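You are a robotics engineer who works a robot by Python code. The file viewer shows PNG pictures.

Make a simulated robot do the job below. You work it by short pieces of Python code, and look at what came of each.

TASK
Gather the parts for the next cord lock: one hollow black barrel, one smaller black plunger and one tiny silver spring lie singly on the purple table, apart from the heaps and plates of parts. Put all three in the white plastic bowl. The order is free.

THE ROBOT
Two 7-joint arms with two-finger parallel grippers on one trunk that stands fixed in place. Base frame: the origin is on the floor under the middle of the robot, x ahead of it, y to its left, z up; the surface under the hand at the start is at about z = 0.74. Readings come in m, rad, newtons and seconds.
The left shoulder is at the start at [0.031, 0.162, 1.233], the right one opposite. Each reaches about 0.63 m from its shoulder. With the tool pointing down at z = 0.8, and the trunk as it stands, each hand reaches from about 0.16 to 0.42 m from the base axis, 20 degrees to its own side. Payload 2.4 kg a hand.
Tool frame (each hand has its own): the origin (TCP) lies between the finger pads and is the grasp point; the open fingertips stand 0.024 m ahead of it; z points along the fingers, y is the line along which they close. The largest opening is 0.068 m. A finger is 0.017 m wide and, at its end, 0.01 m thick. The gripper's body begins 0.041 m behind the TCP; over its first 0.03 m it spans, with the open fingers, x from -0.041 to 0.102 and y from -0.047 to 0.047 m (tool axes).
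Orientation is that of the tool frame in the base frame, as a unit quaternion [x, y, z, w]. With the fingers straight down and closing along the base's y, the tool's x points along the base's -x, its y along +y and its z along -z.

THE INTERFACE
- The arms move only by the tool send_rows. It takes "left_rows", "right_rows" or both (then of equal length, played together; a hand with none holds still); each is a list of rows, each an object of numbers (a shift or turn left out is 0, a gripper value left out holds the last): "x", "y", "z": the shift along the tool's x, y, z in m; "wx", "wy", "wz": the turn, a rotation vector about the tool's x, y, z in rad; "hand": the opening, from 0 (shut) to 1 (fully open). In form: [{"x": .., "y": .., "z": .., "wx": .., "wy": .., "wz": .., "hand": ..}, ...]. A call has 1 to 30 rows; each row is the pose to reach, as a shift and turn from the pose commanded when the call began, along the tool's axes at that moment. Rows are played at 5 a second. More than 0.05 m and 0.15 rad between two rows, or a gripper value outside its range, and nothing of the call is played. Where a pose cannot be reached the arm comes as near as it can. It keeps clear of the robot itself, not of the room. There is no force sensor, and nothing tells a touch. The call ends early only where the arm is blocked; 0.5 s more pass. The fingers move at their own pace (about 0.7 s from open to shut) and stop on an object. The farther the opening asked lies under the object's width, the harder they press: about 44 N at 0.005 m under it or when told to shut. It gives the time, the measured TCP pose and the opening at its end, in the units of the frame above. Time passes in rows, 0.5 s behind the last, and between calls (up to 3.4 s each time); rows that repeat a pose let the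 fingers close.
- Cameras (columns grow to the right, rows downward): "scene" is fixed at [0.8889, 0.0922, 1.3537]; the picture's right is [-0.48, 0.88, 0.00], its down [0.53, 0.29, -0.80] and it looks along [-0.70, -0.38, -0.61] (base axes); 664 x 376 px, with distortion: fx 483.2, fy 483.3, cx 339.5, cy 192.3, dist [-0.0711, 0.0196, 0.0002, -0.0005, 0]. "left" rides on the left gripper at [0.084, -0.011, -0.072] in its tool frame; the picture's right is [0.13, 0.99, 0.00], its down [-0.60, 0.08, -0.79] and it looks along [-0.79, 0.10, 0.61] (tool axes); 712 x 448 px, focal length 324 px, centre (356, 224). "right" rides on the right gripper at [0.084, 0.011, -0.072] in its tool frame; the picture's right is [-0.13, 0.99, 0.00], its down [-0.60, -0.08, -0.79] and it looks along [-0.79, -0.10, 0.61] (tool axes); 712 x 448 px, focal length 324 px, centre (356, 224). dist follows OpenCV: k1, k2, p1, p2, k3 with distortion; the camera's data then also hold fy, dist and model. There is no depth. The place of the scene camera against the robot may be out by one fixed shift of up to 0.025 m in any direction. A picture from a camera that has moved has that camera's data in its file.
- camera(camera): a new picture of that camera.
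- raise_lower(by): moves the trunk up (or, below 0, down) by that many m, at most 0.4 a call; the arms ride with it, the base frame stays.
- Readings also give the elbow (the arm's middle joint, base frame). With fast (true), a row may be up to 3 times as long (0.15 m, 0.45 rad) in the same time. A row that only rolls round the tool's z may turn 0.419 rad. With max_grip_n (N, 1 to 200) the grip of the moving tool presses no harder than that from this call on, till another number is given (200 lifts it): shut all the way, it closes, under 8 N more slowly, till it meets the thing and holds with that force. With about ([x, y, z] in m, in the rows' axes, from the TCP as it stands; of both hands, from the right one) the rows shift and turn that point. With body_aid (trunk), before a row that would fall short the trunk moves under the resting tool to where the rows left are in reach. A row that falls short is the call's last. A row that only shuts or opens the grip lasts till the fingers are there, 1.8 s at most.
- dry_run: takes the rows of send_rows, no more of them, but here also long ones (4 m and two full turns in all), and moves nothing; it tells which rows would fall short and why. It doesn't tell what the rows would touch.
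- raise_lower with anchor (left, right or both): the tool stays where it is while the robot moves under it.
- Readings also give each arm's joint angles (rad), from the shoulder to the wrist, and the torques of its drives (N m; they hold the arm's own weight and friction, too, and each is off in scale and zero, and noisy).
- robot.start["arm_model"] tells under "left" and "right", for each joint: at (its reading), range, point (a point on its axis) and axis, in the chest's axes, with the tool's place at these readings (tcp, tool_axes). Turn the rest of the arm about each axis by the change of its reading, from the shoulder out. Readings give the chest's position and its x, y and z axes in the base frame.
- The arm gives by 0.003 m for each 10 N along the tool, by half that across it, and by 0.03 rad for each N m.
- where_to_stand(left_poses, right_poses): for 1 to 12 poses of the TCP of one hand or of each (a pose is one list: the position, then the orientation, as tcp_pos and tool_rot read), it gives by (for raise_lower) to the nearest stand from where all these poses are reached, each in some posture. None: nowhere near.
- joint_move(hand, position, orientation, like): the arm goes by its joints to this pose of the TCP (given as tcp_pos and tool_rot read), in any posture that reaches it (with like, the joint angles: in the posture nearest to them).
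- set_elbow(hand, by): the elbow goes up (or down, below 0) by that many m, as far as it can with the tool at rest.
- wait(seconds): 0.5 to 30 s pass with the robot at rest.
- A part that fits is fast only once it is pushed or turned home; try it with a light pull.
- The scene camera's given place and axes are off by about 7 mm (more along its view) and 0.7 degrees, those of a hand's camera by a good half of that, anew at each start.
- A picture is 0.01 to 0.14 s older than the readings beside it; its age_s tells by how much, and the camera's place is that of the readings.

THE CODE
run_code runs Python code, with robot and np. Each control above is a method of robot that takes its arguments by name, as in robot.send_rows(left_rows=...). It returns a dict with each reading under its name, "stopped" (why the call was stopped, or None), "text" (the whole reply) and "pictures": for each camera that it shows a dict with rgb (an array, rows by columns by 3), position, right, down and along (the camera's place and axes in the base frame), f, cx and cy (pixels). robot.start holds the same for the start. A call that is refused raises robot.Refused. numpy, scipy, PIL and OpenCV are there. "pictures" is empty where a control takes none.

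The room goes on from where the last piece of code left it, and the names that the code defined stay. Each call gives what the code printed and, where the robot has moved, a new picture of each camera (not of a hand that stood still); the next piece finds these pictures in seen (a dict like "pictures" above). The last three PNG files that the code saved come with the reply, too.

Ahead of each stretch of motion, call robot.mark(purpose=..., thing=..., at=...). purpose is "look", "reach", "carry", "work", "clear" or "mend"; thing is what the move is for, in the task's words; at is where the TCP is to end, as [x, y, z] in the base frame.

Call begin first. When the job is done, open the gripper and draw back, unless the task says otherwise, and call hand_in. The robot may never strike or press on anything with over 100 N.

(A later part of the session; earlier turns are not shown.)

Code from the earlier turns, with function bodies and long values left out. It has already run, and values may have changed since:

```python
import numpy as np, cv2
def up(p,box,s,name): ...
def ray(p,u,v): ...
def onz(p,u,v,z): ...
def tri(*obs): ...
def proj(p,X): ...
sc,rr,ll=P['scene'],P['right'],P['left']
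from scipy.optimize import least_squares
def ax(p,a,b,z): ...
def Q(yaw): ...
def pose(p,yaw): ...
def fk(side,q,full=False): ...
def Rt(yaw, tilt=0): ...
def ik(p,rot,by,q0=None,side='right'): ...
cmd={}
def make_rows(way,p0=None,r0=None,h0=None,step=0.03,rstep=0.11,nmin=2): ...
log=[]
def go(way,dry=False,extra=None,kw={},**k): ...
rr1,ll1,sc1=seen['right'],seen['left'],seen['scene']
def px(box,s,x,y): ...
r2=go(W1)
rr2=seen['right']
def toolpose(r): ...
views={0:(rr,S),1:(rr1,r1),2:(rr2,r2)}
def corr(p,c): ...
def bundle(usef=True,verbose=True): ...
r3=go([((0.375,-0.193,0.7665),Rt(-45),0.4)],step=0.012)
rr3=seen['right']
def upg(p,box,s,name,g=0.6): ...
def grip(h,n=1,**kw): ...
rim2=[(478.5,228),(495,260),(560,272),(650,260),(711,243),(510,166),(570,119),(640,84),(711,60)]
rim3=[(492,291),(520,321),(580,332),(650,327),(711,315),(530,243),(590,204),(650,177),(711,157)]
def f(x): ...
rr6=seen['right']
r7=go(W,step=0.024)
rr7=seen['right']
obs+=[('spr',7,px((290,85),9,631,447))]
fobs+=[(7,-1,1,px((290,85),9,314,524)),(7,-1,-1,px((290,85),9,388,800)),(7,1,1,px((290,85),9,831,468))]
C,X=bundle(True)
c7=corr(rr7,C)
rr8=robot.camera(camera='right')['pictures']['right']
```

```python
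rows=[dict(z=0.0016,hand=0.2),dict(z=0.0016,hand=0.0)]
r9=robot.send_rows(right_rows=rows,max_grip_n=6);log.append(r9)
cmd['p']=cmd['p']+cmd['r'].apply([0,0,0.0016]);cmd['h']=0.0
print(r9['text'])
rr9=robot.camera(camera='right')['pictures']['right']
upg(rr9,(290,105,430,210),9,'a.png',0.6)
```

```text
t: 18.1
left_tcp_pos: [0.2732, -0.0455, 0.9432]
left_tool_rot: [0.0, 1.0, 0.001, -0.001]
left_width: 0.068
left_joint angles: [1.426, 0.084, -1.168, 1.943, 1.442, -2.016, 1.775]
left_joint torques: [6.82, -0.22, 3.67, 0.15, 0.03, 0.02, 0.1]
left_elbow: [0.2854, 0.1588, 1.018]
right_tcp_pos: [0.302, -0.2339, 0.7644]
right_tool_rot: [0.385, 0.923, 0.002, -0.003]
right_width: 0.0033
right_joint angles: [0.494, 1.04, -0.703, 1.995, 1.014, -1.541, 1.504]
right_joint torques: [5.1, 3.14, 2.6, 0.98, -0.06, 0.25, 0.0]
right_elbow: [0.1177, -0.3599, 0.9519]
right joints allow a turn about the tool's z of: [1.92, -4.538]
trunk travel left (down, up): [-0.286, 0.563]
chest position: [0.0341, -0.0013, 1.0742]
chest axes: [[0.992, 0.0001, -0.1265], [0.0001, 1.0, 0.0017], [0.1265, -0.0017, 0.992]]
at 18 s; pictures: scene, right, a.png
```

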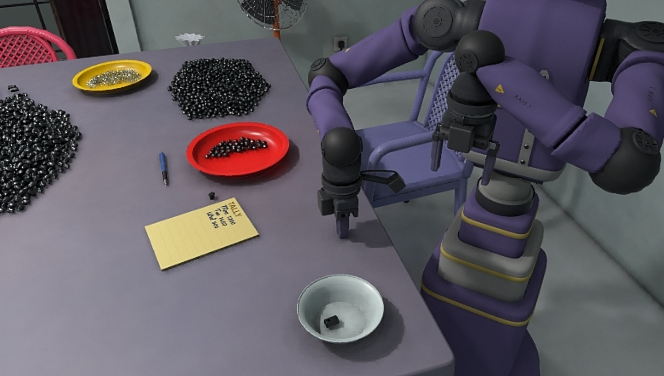

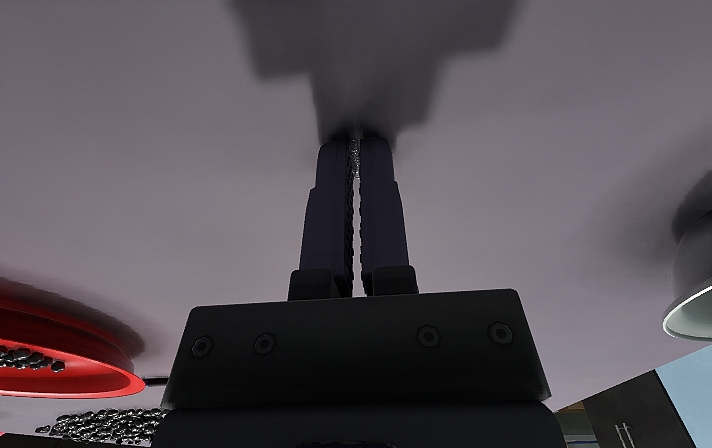

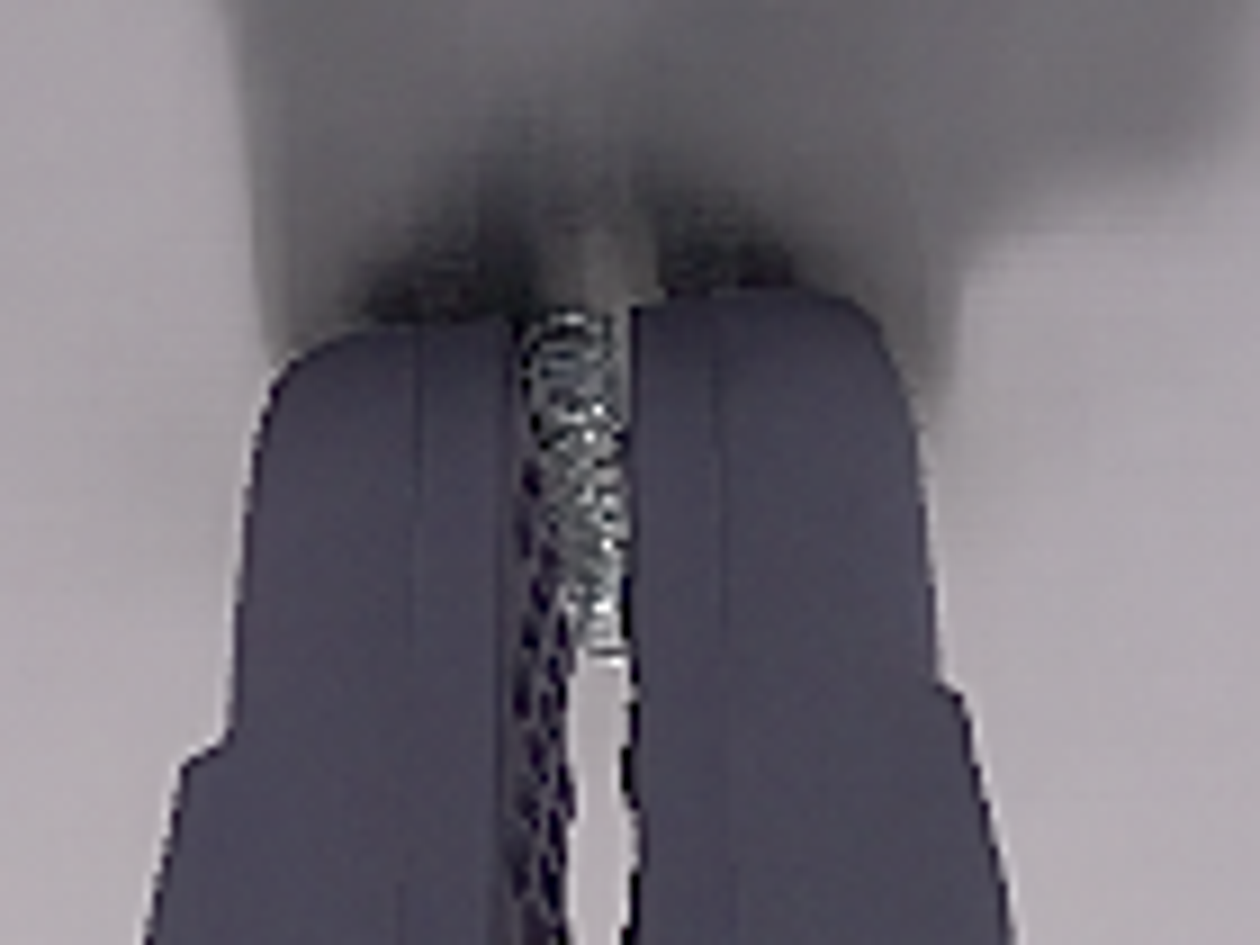

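```python
c6=corr(rr6,C)
fl=[(236,88),(243,52),(262,22),(250,132),(285,161),(470,85),(458,45),(430,12),(458,130),(425,164)]
for z in (0.742,0.745):
    Qp=np.array([onz(c6,*q,z)[:2] for q in fl]);s=least_squares(lambda c:np.linalg.norm(Qp-c[:2],axis=1)-c[2],[0.48,-0.14,0.035]);print(z,s.x,np.abs(s.fun).max())
print('barrel',onz(c6,356,157,0.751), proj(seen['scene'],onz(c6,356,157,0.751)), proj(seen['scene'],X['bar']))
rim6=[(81,85),(95,145),(140,205),(200,246),(270,272),(450,266),(520,235),(580,186),(615,125),(625,70),(97,5),(604,5)]
def f(x):
    o=[]
    for cam,pts in ((rr2,rim2),(rr3,rim3),(rr6,rim6)):
        cc=corr(cam,C);o+=[np.linalg.norm(onz(cc,*q,x[2])[:2]-x[:2])-x[3] for q in pts]
    return o
s=least_squares(f,[0.475,-0.14,0.782,0.064],loss='soft_l1',f_scale=0.001);print(s.x)
```

```text
0.742 [ 0.4795 -0.1393  0.0387] 0.001694482693526199
0.745 [ 0.4776 -0.1377  0.0375] 0.0016392166144071976
barrel [ 0.4888 -0.1472  0.751 ] [326.7612 320.7131] [336.6093 266.4957]
[ 0.4785 -0.1389  0.7797  0.0627]
at 18 s; pictures: none, as the robot has not moved
```

```python
drop2=np.array([0.475,-0.121,0.7718])
W=[((0.308,-0.230,0.79),Rt(-45,0),0),((0.39,-0.178,0.822),Rt(-39,3),0),((drop2[0]-0.009,drop2[1]-0.006,0.814),Rt(-34,5),0),(drop2,Rt(-33,5),0)]
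t=robot.dry_run(right_rows=make_rows(W,step=0.022))['text'];print(t)
if 'every row is in reach' in t:
    robot.mark(purpose="carry",thing="tiny silver spring",at=drop2.tolist())
    r10=go(W,step=0.022)
```

```text
every row is in reach
rows 14 stopped None tcp [0.4748, -0.1208, 0.7704] err [-0.0002  0.0002 -0.0014] roterr [ 0.0013  0.0013 -0.0023] w 0.0034
q [1.114, 0.264, -0.942, 0.965, 0.785, -1.536, 1.096] tau [10.21, -0.59, 2.0, 1.73, 0.01, -0.04, -0.01] chest [0.0366, -0.0022, 1.0738]
at 21 s; pictures: scene, right
```

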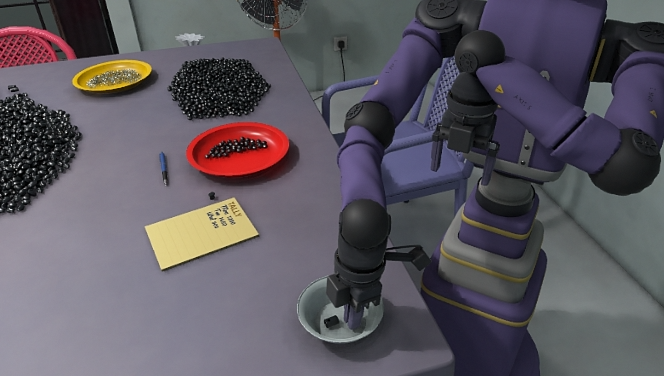

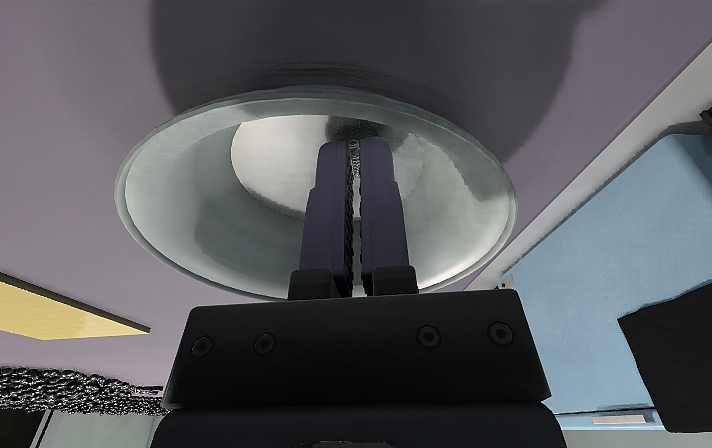

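```python
robot.mark(purpose="clear",thing="tiny silver spring",at=drop2.tolist())
r11=grip(0.2)
rr11=robot.camera(camera='right')['pictures']['right']
upg(rr11,(280,95,440,215),7,'a.png',0.8)
def redpts(p,box):
    a=p['rgb'].astype(int);m=((a[...,0]>a[...,1]*1.7)&(a[...,0]>140)).astype(np.uint8)
    mm=np.zeros_like(m);mm[box[1]:box[3],box[0]:box[2]]=m[box[1]:box[3],box[0]:box[2]]
    cs,_=cv2.findContours(mm,cv2.RETR_EXTERNAL,cv2.CHAIN_APPROX_NONE);c=max(cs,key=cv2.contourArea)
    h=cv2.convexHull(c)[:,0];return [tuple(map(float,q)) for q in h if q[0]>2 and q[1]>2]
A0=redpts(rr,(0,0,180,140));A1=redpts(rr1,(0,110,90,280));As=redpts(sc,(180,115,295,180))
A7=[(20,378),(70,380),(115,379),(140,375),(151,366),(135,349),(100,335),(50,317),(5,305)]
def f(x):
    o=[]
    for cam,pts in ((rr,A0),(rr1,A1),(rr7,A7)):
        cc=corr(cam,C);o+=[np.linalg.norm(onz(cc,*q,x[2])[:2]-x[:2])-x[3] for q in pts]
    return o
s=least_squares(f,[0.2,-0.58,0.765,0.1],loss='soft_l1',f_scale=0.001);print(s.x,np.abs(s.fun).max());PLT=s.x
d=X['plh'][:2]-s.x[:2];print(np.linalg.norm(d)-s.x[3],np.degrees(np.arctan2(-d[1],-d[0])))
```

```text
None [0.4749, -0.122, 0.7722] 0.0132 [9.51, -0.11, 2.21, 1.81, -0.06, 0.02, -0.02]
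[ 0.1814 -0.5661  0.7719  0.1159] 0.10469757990791985
0.042094569628631145 -162.5337316672823
at 23 s; pictures: scene, right, a.png
```

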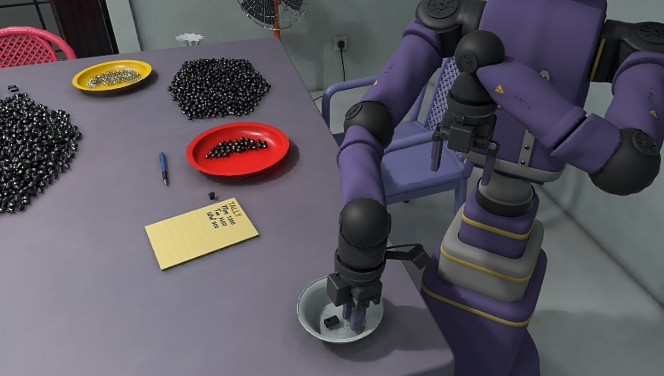

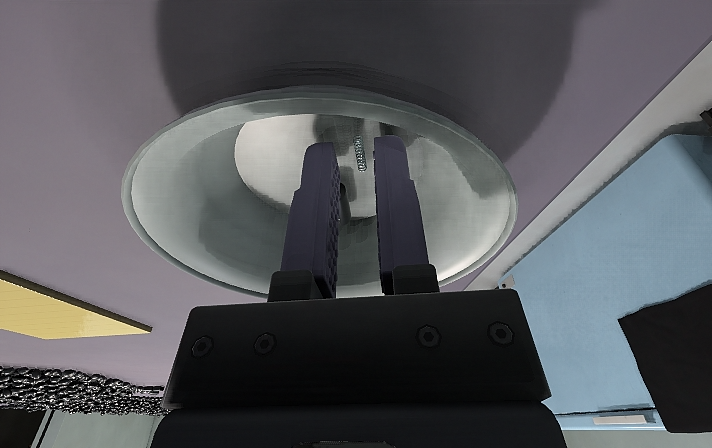

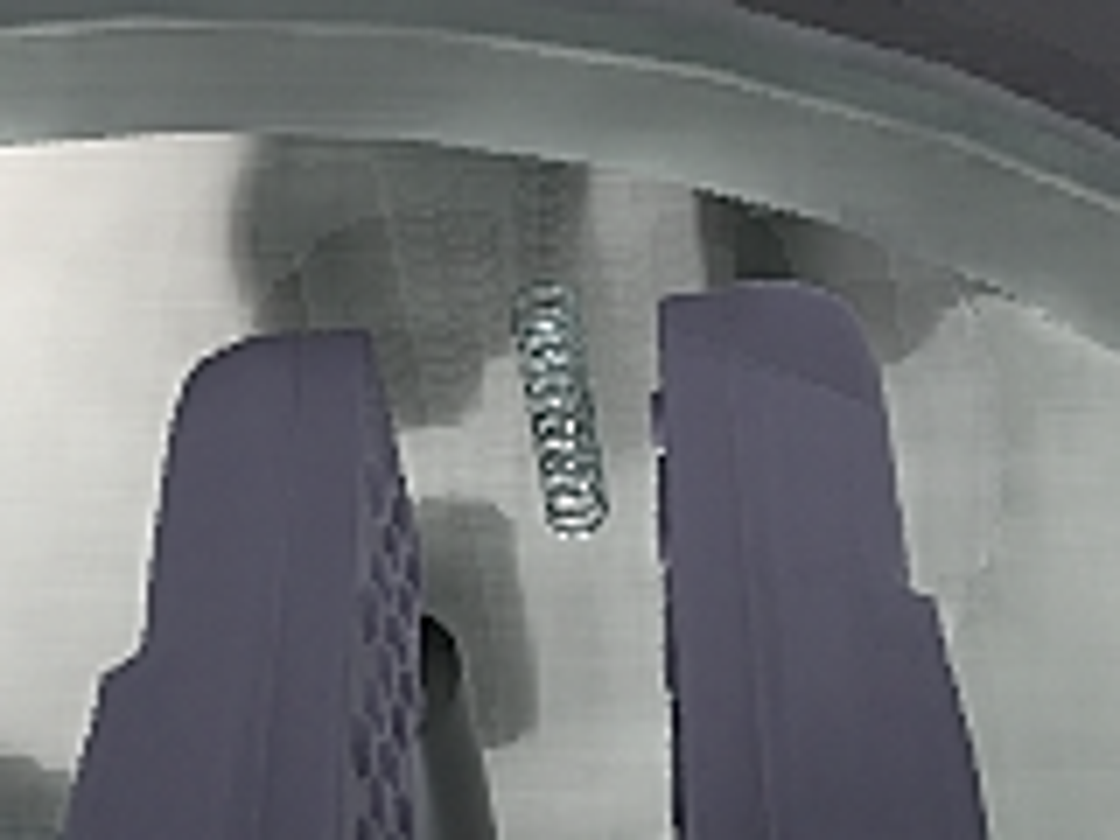

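```python
CA=np.array(r11['chest axes']).T;CP=np.array(r11['chest position'])
PH=X['plh'].copy()
def tcp_for(tip,rot): return np.array(tip)-rot.apply([0,0,0.024])
for yaw in (-50,-55,-60):
  for t in (4,6,8,10,12):
    ro=Rt(yaw,t);e,q=ik(tcp_for([PH[0],PH[1],0.7455],ro),ro,0,np.array([0.64,0.9,-0.04,0.72,0.66,-1.35,0.35]));print(yaw,t,round(e,4),q)
RP=Rt(-55,10)
G=np.array([PH[0],PH[1],0.7515])-RP.apply([0,0,0.018])
pre=G+np.array([-0.002,0.003,0.026]);print(G,pre)
W=[((0.470,-0.124,0.812),Rt(-34,5),0.2),((0.425,-0.24,0.83),Rt(-41,6),0.26),((0.355,-0.44,0.822),Rt(-52,9),0.35),(pre,RP,0.38)]
go(W,dry=True,step=0.032)
```

```text
-50 4 0.0 [ 0.9191  0.8917 -0.0874  0.4197  0.6509 -1.3698  0.1063]
-50 6 0.0 [ 0.7696  0.9129 -0.0434  0.6059  0.7026 -1.3929  0.1843]
-50 8 0.0 [ 0.6678  0.9258 -0.009   0.7256  0.7291 -1.3891  0.2394]
-50 10 0.0 [ 0.5836  0.9342  0.023   0.8202  0.7432 -1.3759  0.2854]
-50 12 0.0 [ 0.5097  0.939   0.0546  0.9003  0.748  -1.3579  0.3256]
-55 4 0.0 [ 0.9218  0.8886 -0.0845  0.419   0.6389 -1.3712  0.1959]
-55 6 0.0 [ 0.774   0.9079 -0.0401  0.6054  0.685  -1.3967  0.2744]
-55 8 0.0 [ 0.6743  0.9192 -0.0066  0.7251  0.7069 -1.3952  0.3301]
-55 10 0.0 [ 0.5924  0.9265  0.0237  0.8197  0.717  -1.3844  0.377 ]
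-55 12 0.0 [ 0.5212  0.93    0.0536  0.8998  0.7175 -1.3692  0.418 ]
-60 4 0.0 [ 0.9279  0.885  -0.0827  0.4137  0.6256 -1.3716  0.2838]
-60 6 0.0 [ 0.7811  0.9024 -0.0372  0.6015  0.6662 -1.4003  0.3628]
-60 8 0.0 [ 0.6836  0.9122 -0.005   0.721   0.6841 -1.4014  0.419 ]
-60 10 0.0 [ 0.6043  0.9179  0.0243  0.8154  0.6896 -1.3935  0.4662]
-60 12 0.0 [ 0.5358  0.9204  0.052   0.8952  0.6865 -1.3811  0.5077]
[ 0.3302 -0.5161  0.7692] [ 0.3282 -0.5131  0.7952]
17 every row is in reach
at 23 s; pictures: scene
```

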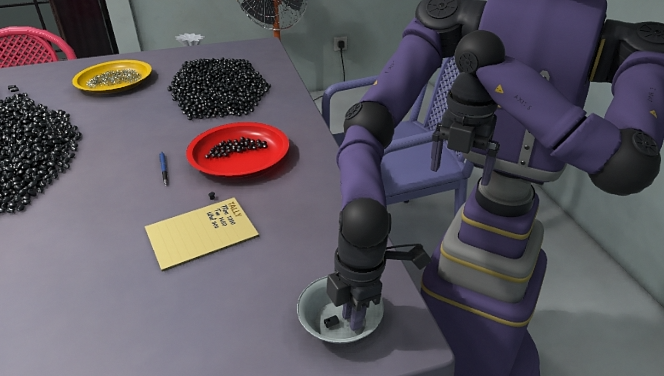

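```python
RP=Rt(-55,8)
G=np.array([PH[0],PH[1],0.7515])-RP.apply([0,0,0.018])
pre=G+np.array([-0.002,0.003,0.024])
W=[((0.471,-0.123,0.814),Rt(-34,5),0.2),((0.425,-0.24,0.832),Rt(-41,6),0.26),((0.355,-0.44,0.822),Rt(-52,8),0.35),(pre,RP,0.38)]
robot.mark(purpose="reach",thing="smaller black plunger",at=G.tolist())
r12=go(W,step=0.03)
rr12=robot.camera(camera='right')['pictures']['right']
upg(rr12,(270,70,450,210),7,'a.png',0.7)
```

```text
rows 18 stopped None tcp [0.3271, -0.514, 0.7917] err [-0.0015 -0.0004 -0.0016] roterr [0.0057 0.0105 0.0036] w 0.0253
q [0.696, 1.185, -0.536, 0.911, 1.199, -1.314, 0.538] tau [5.1, 7.27, 2.62, 0.61, -0.02, 0.0, 0.03] chest [0.0356, -0.0031, 1.0727]
at 28 s; pictures: scene, right, a.png
```

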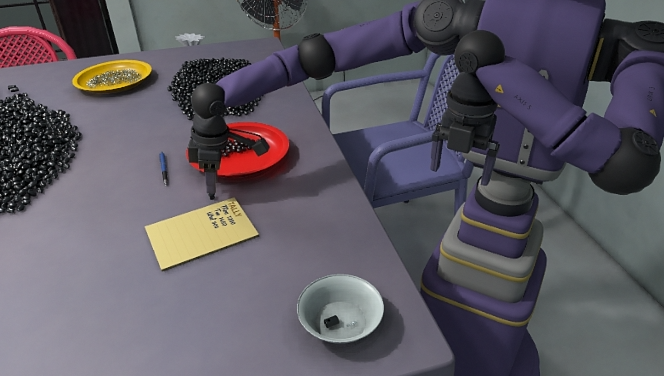

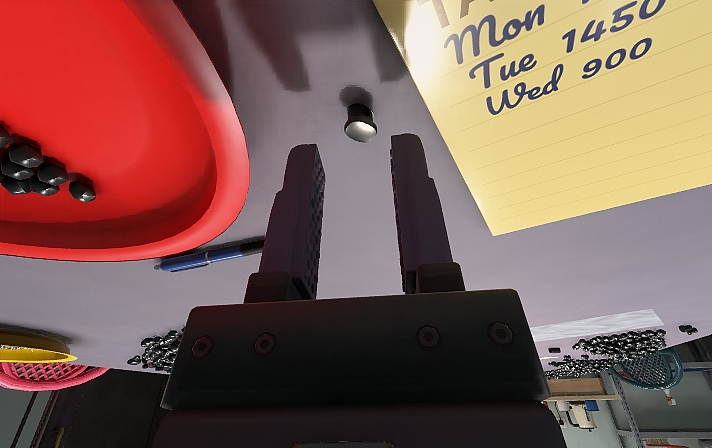

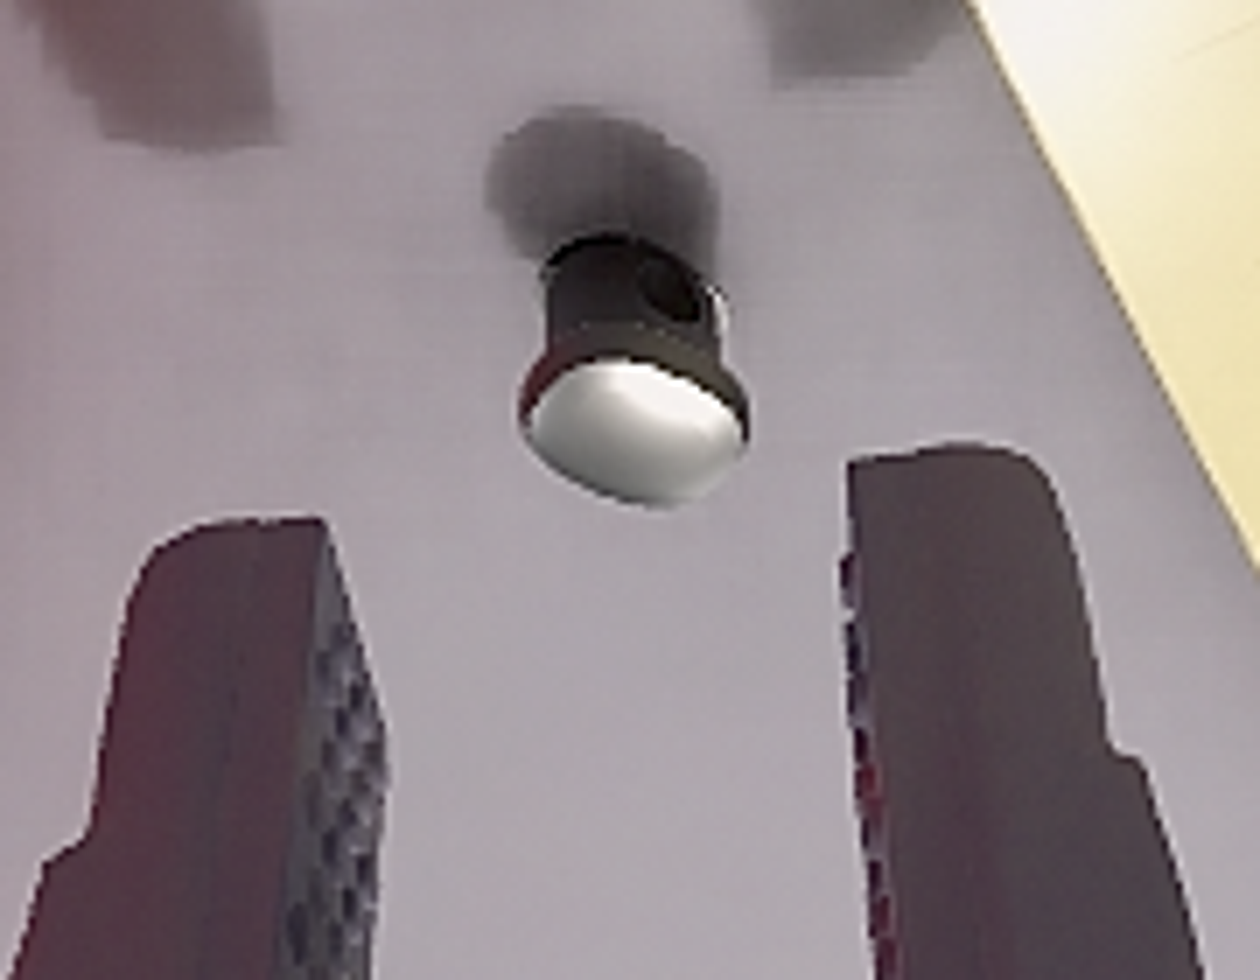

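```python
views[12]=(rr12,r12)
obs+=[('plh',12,px((270,70),7,635,433)),('padD',12,(493,236))]
C,X=bundle(True)
c12=corr(rr12,C)
hp=[(525,425),(550,385),(590,362),(630,360),(680,378),(725,410),(745,440),(720,478),(675,507),(630,503),(570,478),(535,450)]
H=np.array([onz(c12,*px((270,70),7,*q),X['plh'][2]) for q in hp]);hc=(H.max(0)+H.min(0))/2;print(hc)
d=H-hc;print(np.c_[np.degrees(np.arctan2(d[:,1],d[:,0])),np.linalg.norm(d,axis=1)*1000])
E=[onz(c12,*q,0.7465) for q in (px((270,70),7,968,0),px((270,70),7,1258,570))];print(E)
print([Rt(-55).inv().apply(e-hc) for e in E])
```

```text
cost 29.78582926248745 cam [ 0.0004  0.0007  0.0039 -0.0057  0.0034  0.0021] [0.0003 0.0005 0.0009 0.0019 0.0019 0.0015] fe [-0.0006  0.0009 -0.0001]
bar [ 0.3752 -0.1917  0.7449] [0.0006 0.0007 0.0012]
barN [ 0.3686 -0.185   0.7453] [0.001  0.0011 0.0021]
padA [ 0.3132 -0.4761  0.7458] [0.0005 0.0008 0.0009]
padAb [ 0.313  -0.4758  0.7402] [0.0005 0.0008 0.0009]
padB [ 0.381  -0.3656  0.745 ] [0.0021 0.001  0.0019]
padD [ 0.4656 -0.5677  0.7466] [0.0026 0.0021 0.0018]
plh [ 0.3323 -0.5181  0.7523] [0.0005 0.0008 0.001 ]
spr [ 0.3026 -0.2329  0.7417] [0.0004 0.0005 0.0008]
[ 0.3324 -0.518   0.7523]
[[-160.1381    6.4292]
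 [ 169.1741    6.2303]
 [ 142.9354    6.1213]
 [ 121.5026    5.6672]
 [  87.9622    4.9599]
 [  47.8509    5.4516]
 [  23.6149    6.4139]
 [  -6.701     6.1615]
 [ -39.3066    6.3537]
 [ -64.7606    5.4799]
 [-110.9672    5.0866]
 [-141.7919    5.9391]]
[array([ 0.336 , -0.4894,  0.7465]), array([ 0.3778, -0.5147,  0.7465])]
[array([0.0213, 0.0194, 0.0058]), array([-0.0234,  0.0391,  0.0058])]
at 28 s; pictures: none, as the robot has not moved
```

```python
G=np.array([0.3324,-0.5180,0.751])-RP.apply([0,0,0.0185])+np.array([0.0005,0.0002,0.0004]);print(G)
robot.mark(purpose="reach",thing="smaller black plunger",at=G.tolist())
r13=go([(G,RP,0.31)],step=0.007)
rr13=robot.camera(camera='right')['pictures']['right']
upg(rr13,(270,90,450,230),7,'a.png',0.7)
```

```text
[ 0.3314 -0.5157  0.7697]
rows 4 stopped None tcp [0.3309, -0.5148, 0.7695] err [-0.0005  0.0009 -0.0002] roterr [0.0057 0.0105 0.0036] w 0.0207
q [0.737, 1.105, -0.552, 0.778, 1.157, -1.264, 0.473] tau [5.24, 7.0, 2.15, 1.04, -0.08, 0.03, 0.03] chest [0.0356, -0.0031, 1.0727]
at 29 s; pictures: scene, right, a.png
```

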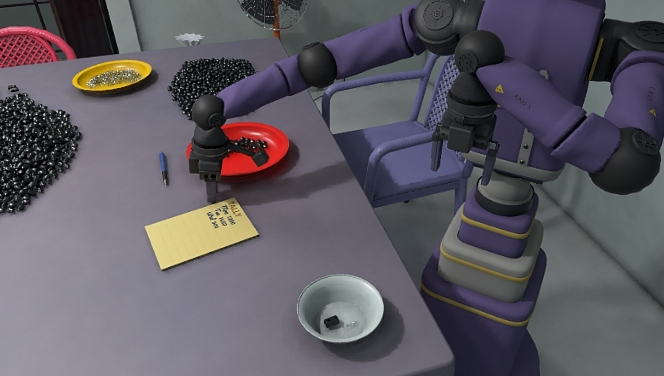

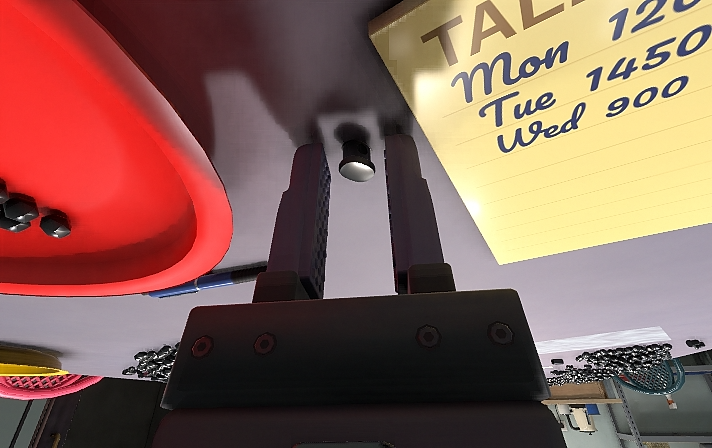

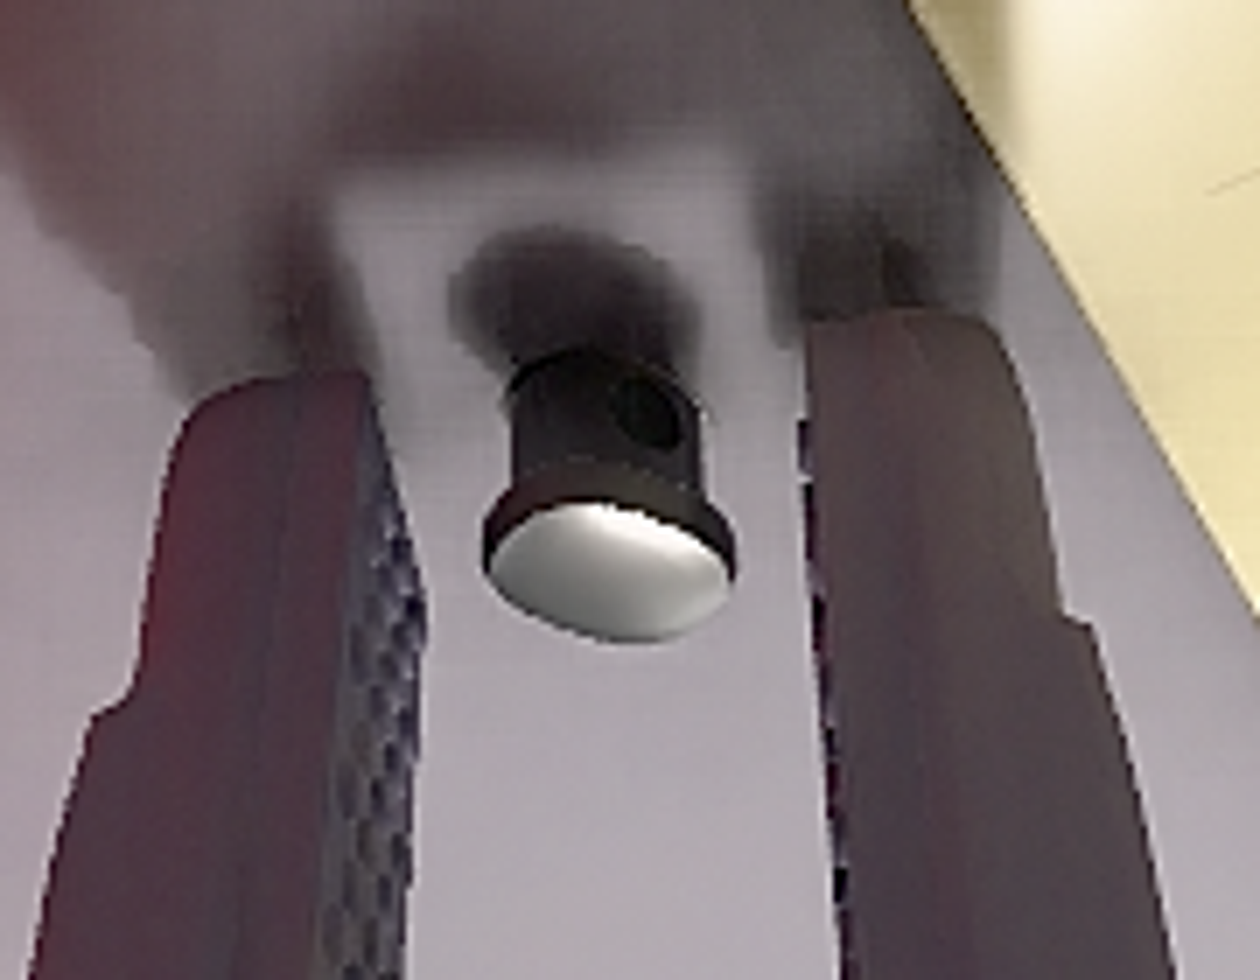

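```python
r14=grip(0.0,max_grip_n=7)
rr14=robot.camera(camera='right')['pictures']['right']
upg(rr14,(270,90,450,230),7,'a.png',0.7)
sc14=robot.camera(camera='scene')['pictures']['scene']
up(sc14,(290,265,392,350),10,'b.png')
```

```text
None [0.3305, -0.5148, 0.7698] 0.0132 [4.91, 5.7, 1.7, 0.46, 0.01, -0.16, -0.01]
at 30 s; pictures: scene, right, a.png, b.png
```

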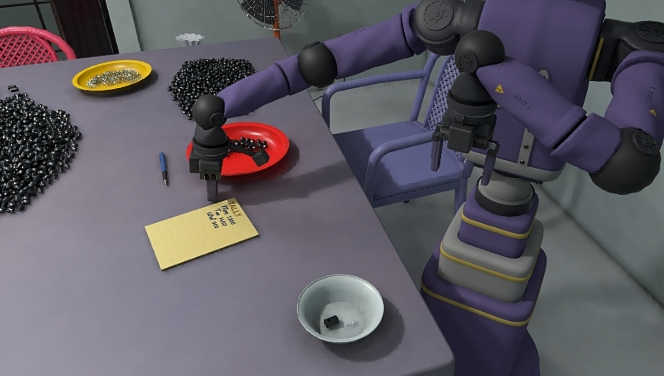

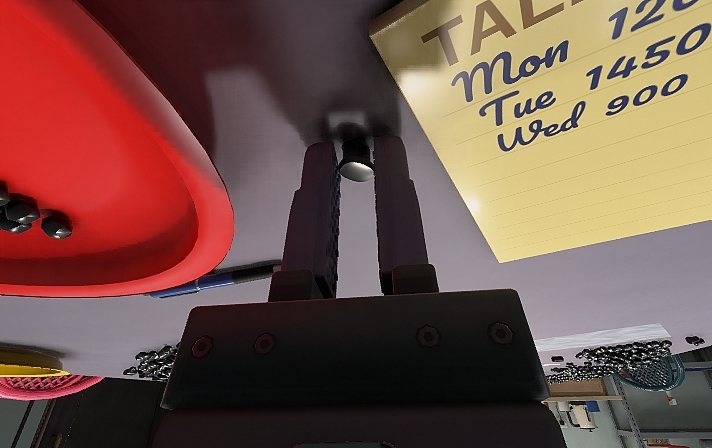

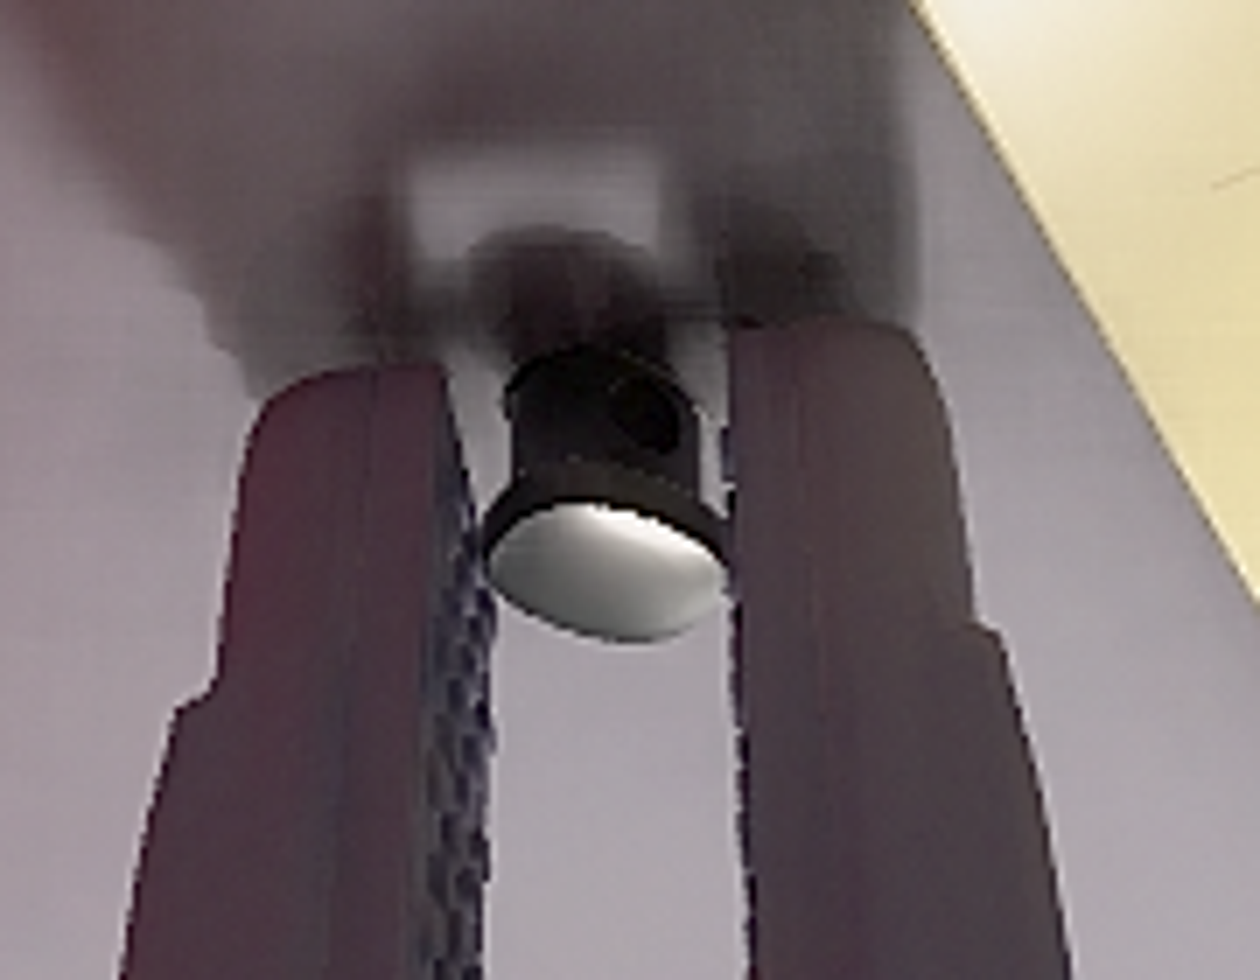

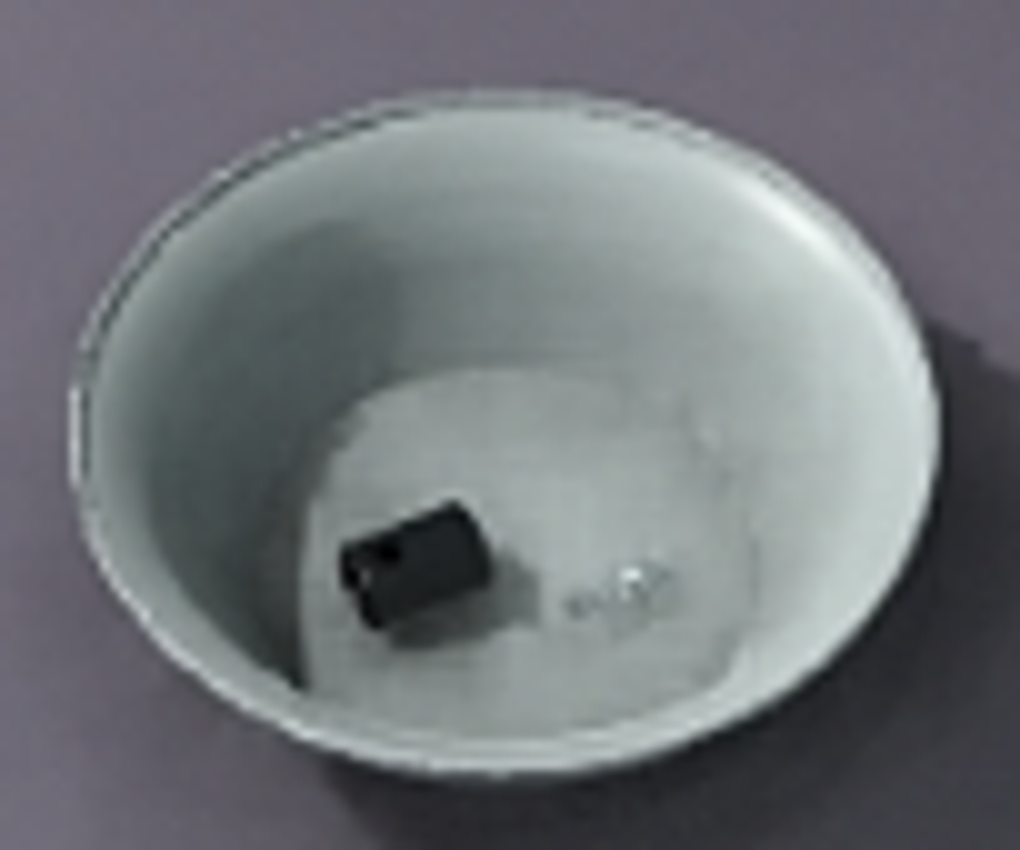

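```python
drop3=np.array([0.4615,-0.139,0.7765])
W=[((0.332,-0.508,0.798),Rt(-54,8),0),((0.365,-0.41,0.828),Rt(-50,8),0),((0.432,-0.215,0.836),Rt(-39,8),0),((0.457,-0.146,0.818),Rt(-35,8),0),(drop3,Rt(-35,8),0)]
rows=make_rows(W,step=0.027)
pp=np.array([cmd['p']+cmd['r'].apply([q['x'],q['y'],q['z']]) for q in rows]);print(np.c_[pp,np.linalg.norm(pp[:,:2]-[0.479,-0.139],axis=1)])
t=robot.dry_run(right_rows=rows)['text'];print(t)
if 'every row is in reach' in t:
    robot.mark(purpose="carry",thing="smaller black plunger",at=drop3.tolist())
    r15=go(W,step=0.027)
```

```text
[[ 0.3316 -0.5129  0.7857  0.4019]
 [ 0.3321 -0.5073  0.7989  0.3965]
 [ 0.3347 -0.4961  0.8074  0.3851]
 [ 0.3408 -0.4774  0.8153  0.3655]
 [ 0.3496 -0.4529  0.8217  0.3396]
 [ 0.3594 -0.4259  0.8263  0.3108]
 [ 0.3682 -0.4005  0.8287  0.284 ]
 [ 0.3769 -0.3749  0.8306  0.2571]
 [ 0.3859 -0.3485  0.8322  0.2293]
 [ 0.395  -0.3216  0.8335  0.201 ]
 [ 0.4042 -0.2947  0.8346  0.1727]
 [ 0.4134 -0.2682  0.8354  0.1449]
 [ 0.4224 -0.2424  0.8358  0.1179]
 [ 0.431  -0.2178  0.836   0.0923]
 [ 0.4401 -0.1918  0.8342  0.0656]
 [ 0.449  -0.1662  0.8287  0.0405]
 [ 0.4554 -0.1493  0.8213  0.0257]
 [ 0.4586 -0.1432  0.8111  0.0208]
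 [ 0.4606 -0.14    0.7939  0.0184]
 [ 0.4615 -0.139   0.7765  0.0175]]
every row is in reach
rows 20 stopped None tcp [0.4603, -0.1366, 0.7764] err [-0.0012  0.0024 -0.0001] roterr [ 0.0013  0.0027 -0.0061] w 0.0132
q [1.052, 0.386, -0.948, 1.201, 0.768, -1.587, 1.213] tau [9.1, 0.55, 2.38, 1.95, -0.13, 0.0, 0.02] chest [0.0359, -0.0004, 1.0731]
at 35 s; pictures: scene, right
```

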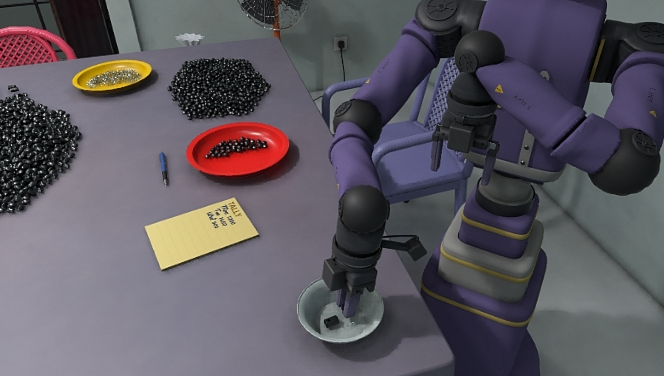

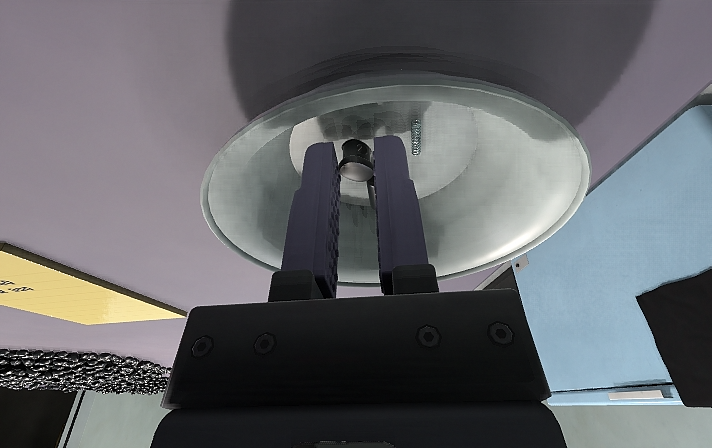

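```python
robot.mark(purpose="clear",thing="smaller black plunger",at=[0.385,-0.225,0.87])
r16=grip(0.32)
W=[((0.458,-0.139,0.815),Rt(-35,8),0.33),((0.435,-0.165,0.85),Rt(-30,8),0.65),((0.385,-0.225,0.87),Rt(-20,8),1.0)]
t=robot.dry_run(right_rows=make_rows(W,step=0.024))['text'];print(t)
if 'every row is in reach' in t:
    r17=go(W,step=0.024,kw=dict(max_grip_n=200))
scE=robot.camera(camera='scene')['pictures']['scene'];rrE=robot.camera(camera='right')['pictures']['right']
up(scE,(290,265,392,350),10,'a.png')
u,v=proj(corr(rrE,C),[0.479,-0.139,0.755]).astype(int)
up(rrE,(u-110,v-80,u+110,v+80),5,'b.png')
```

```text
None [0.4621, -0.1386, 0.7775] 0.0221 [9.48, 0.57, 2.49, 1.7, -0.08, -0.03, -0.01]
every row is in reach
rows 9 stopped None tcp [0.3831, -0.2255, 0.8707] err [-0.0019 -0.0005  0.0007] roterr [0.0008 0.0034 0.0006] w 0.0657
q [1.014, 0.939, -0.82, 1.88, 1.119, -1.773, 1.068] tau [7.56, 1.73, 3.11, 0.64, -0.13, -0.09, 0.02] chest [0.035, -0.0023, 1.0733]
at 38 s; pictures: scene, right, a.png, b.png
```

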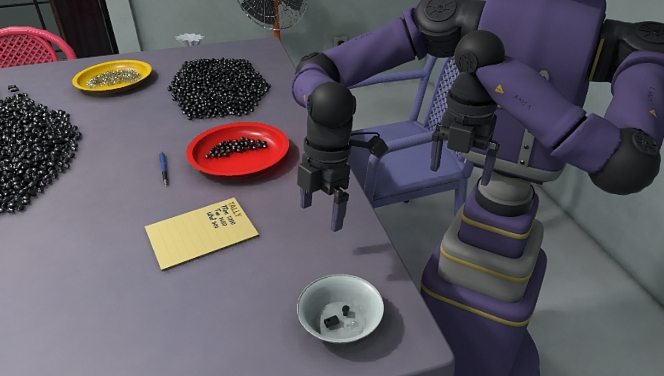

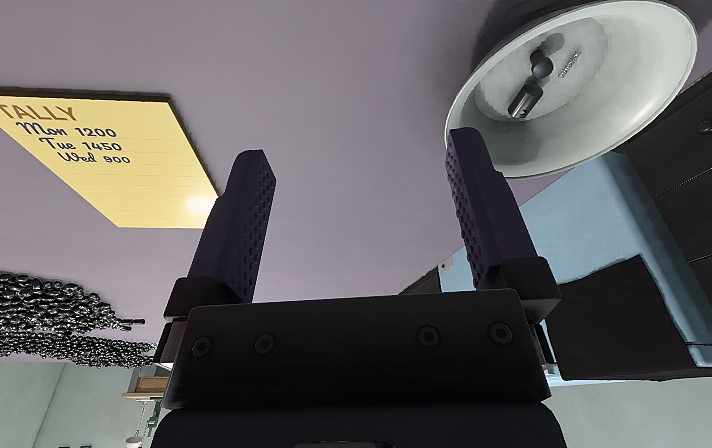

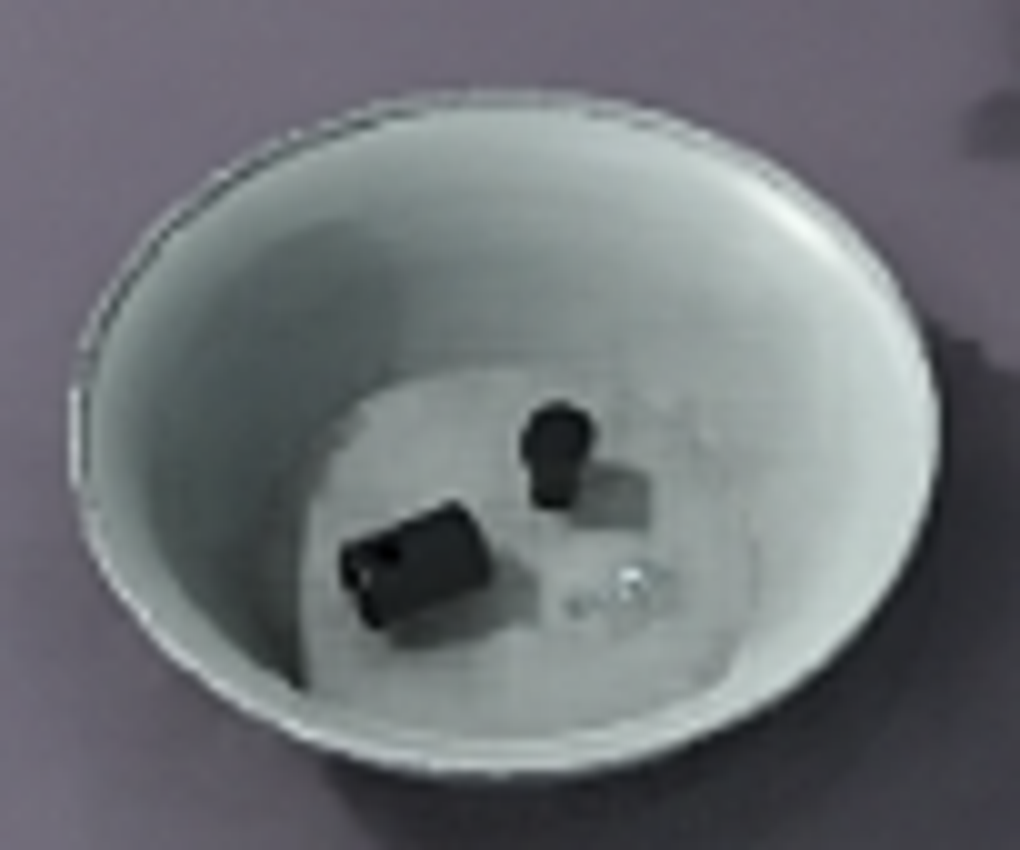

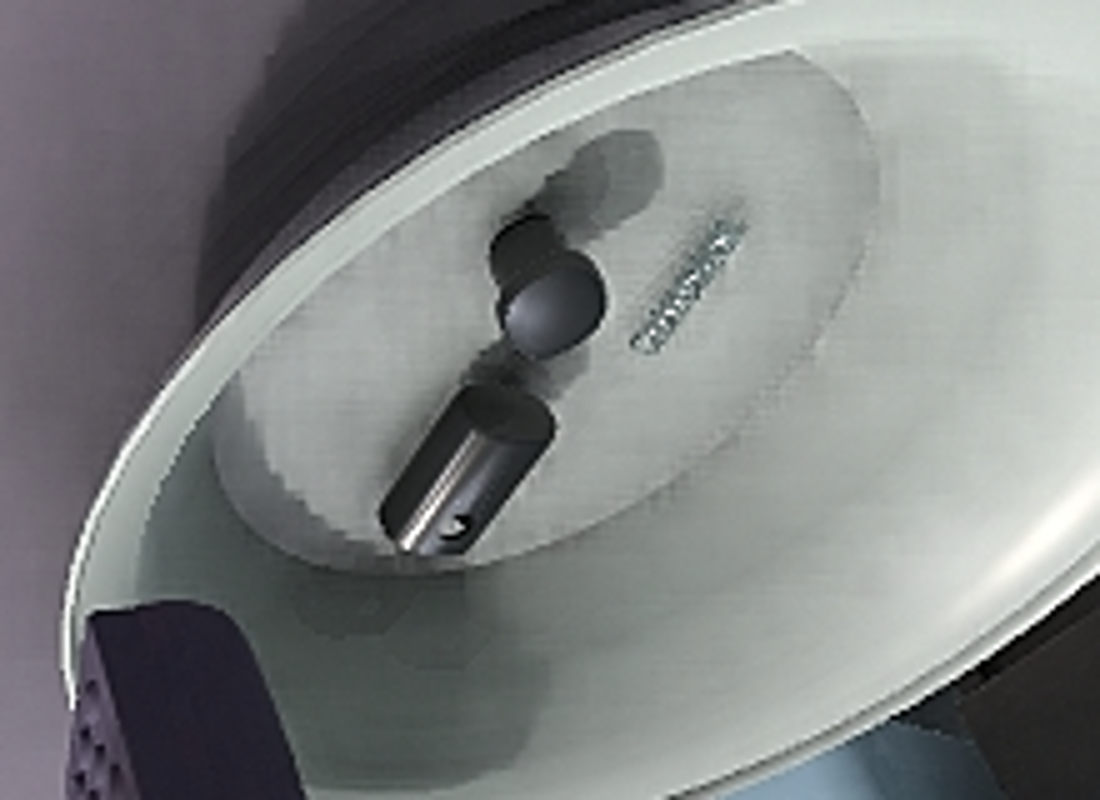

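Request:
hand_in()

```text
Handed in.
```

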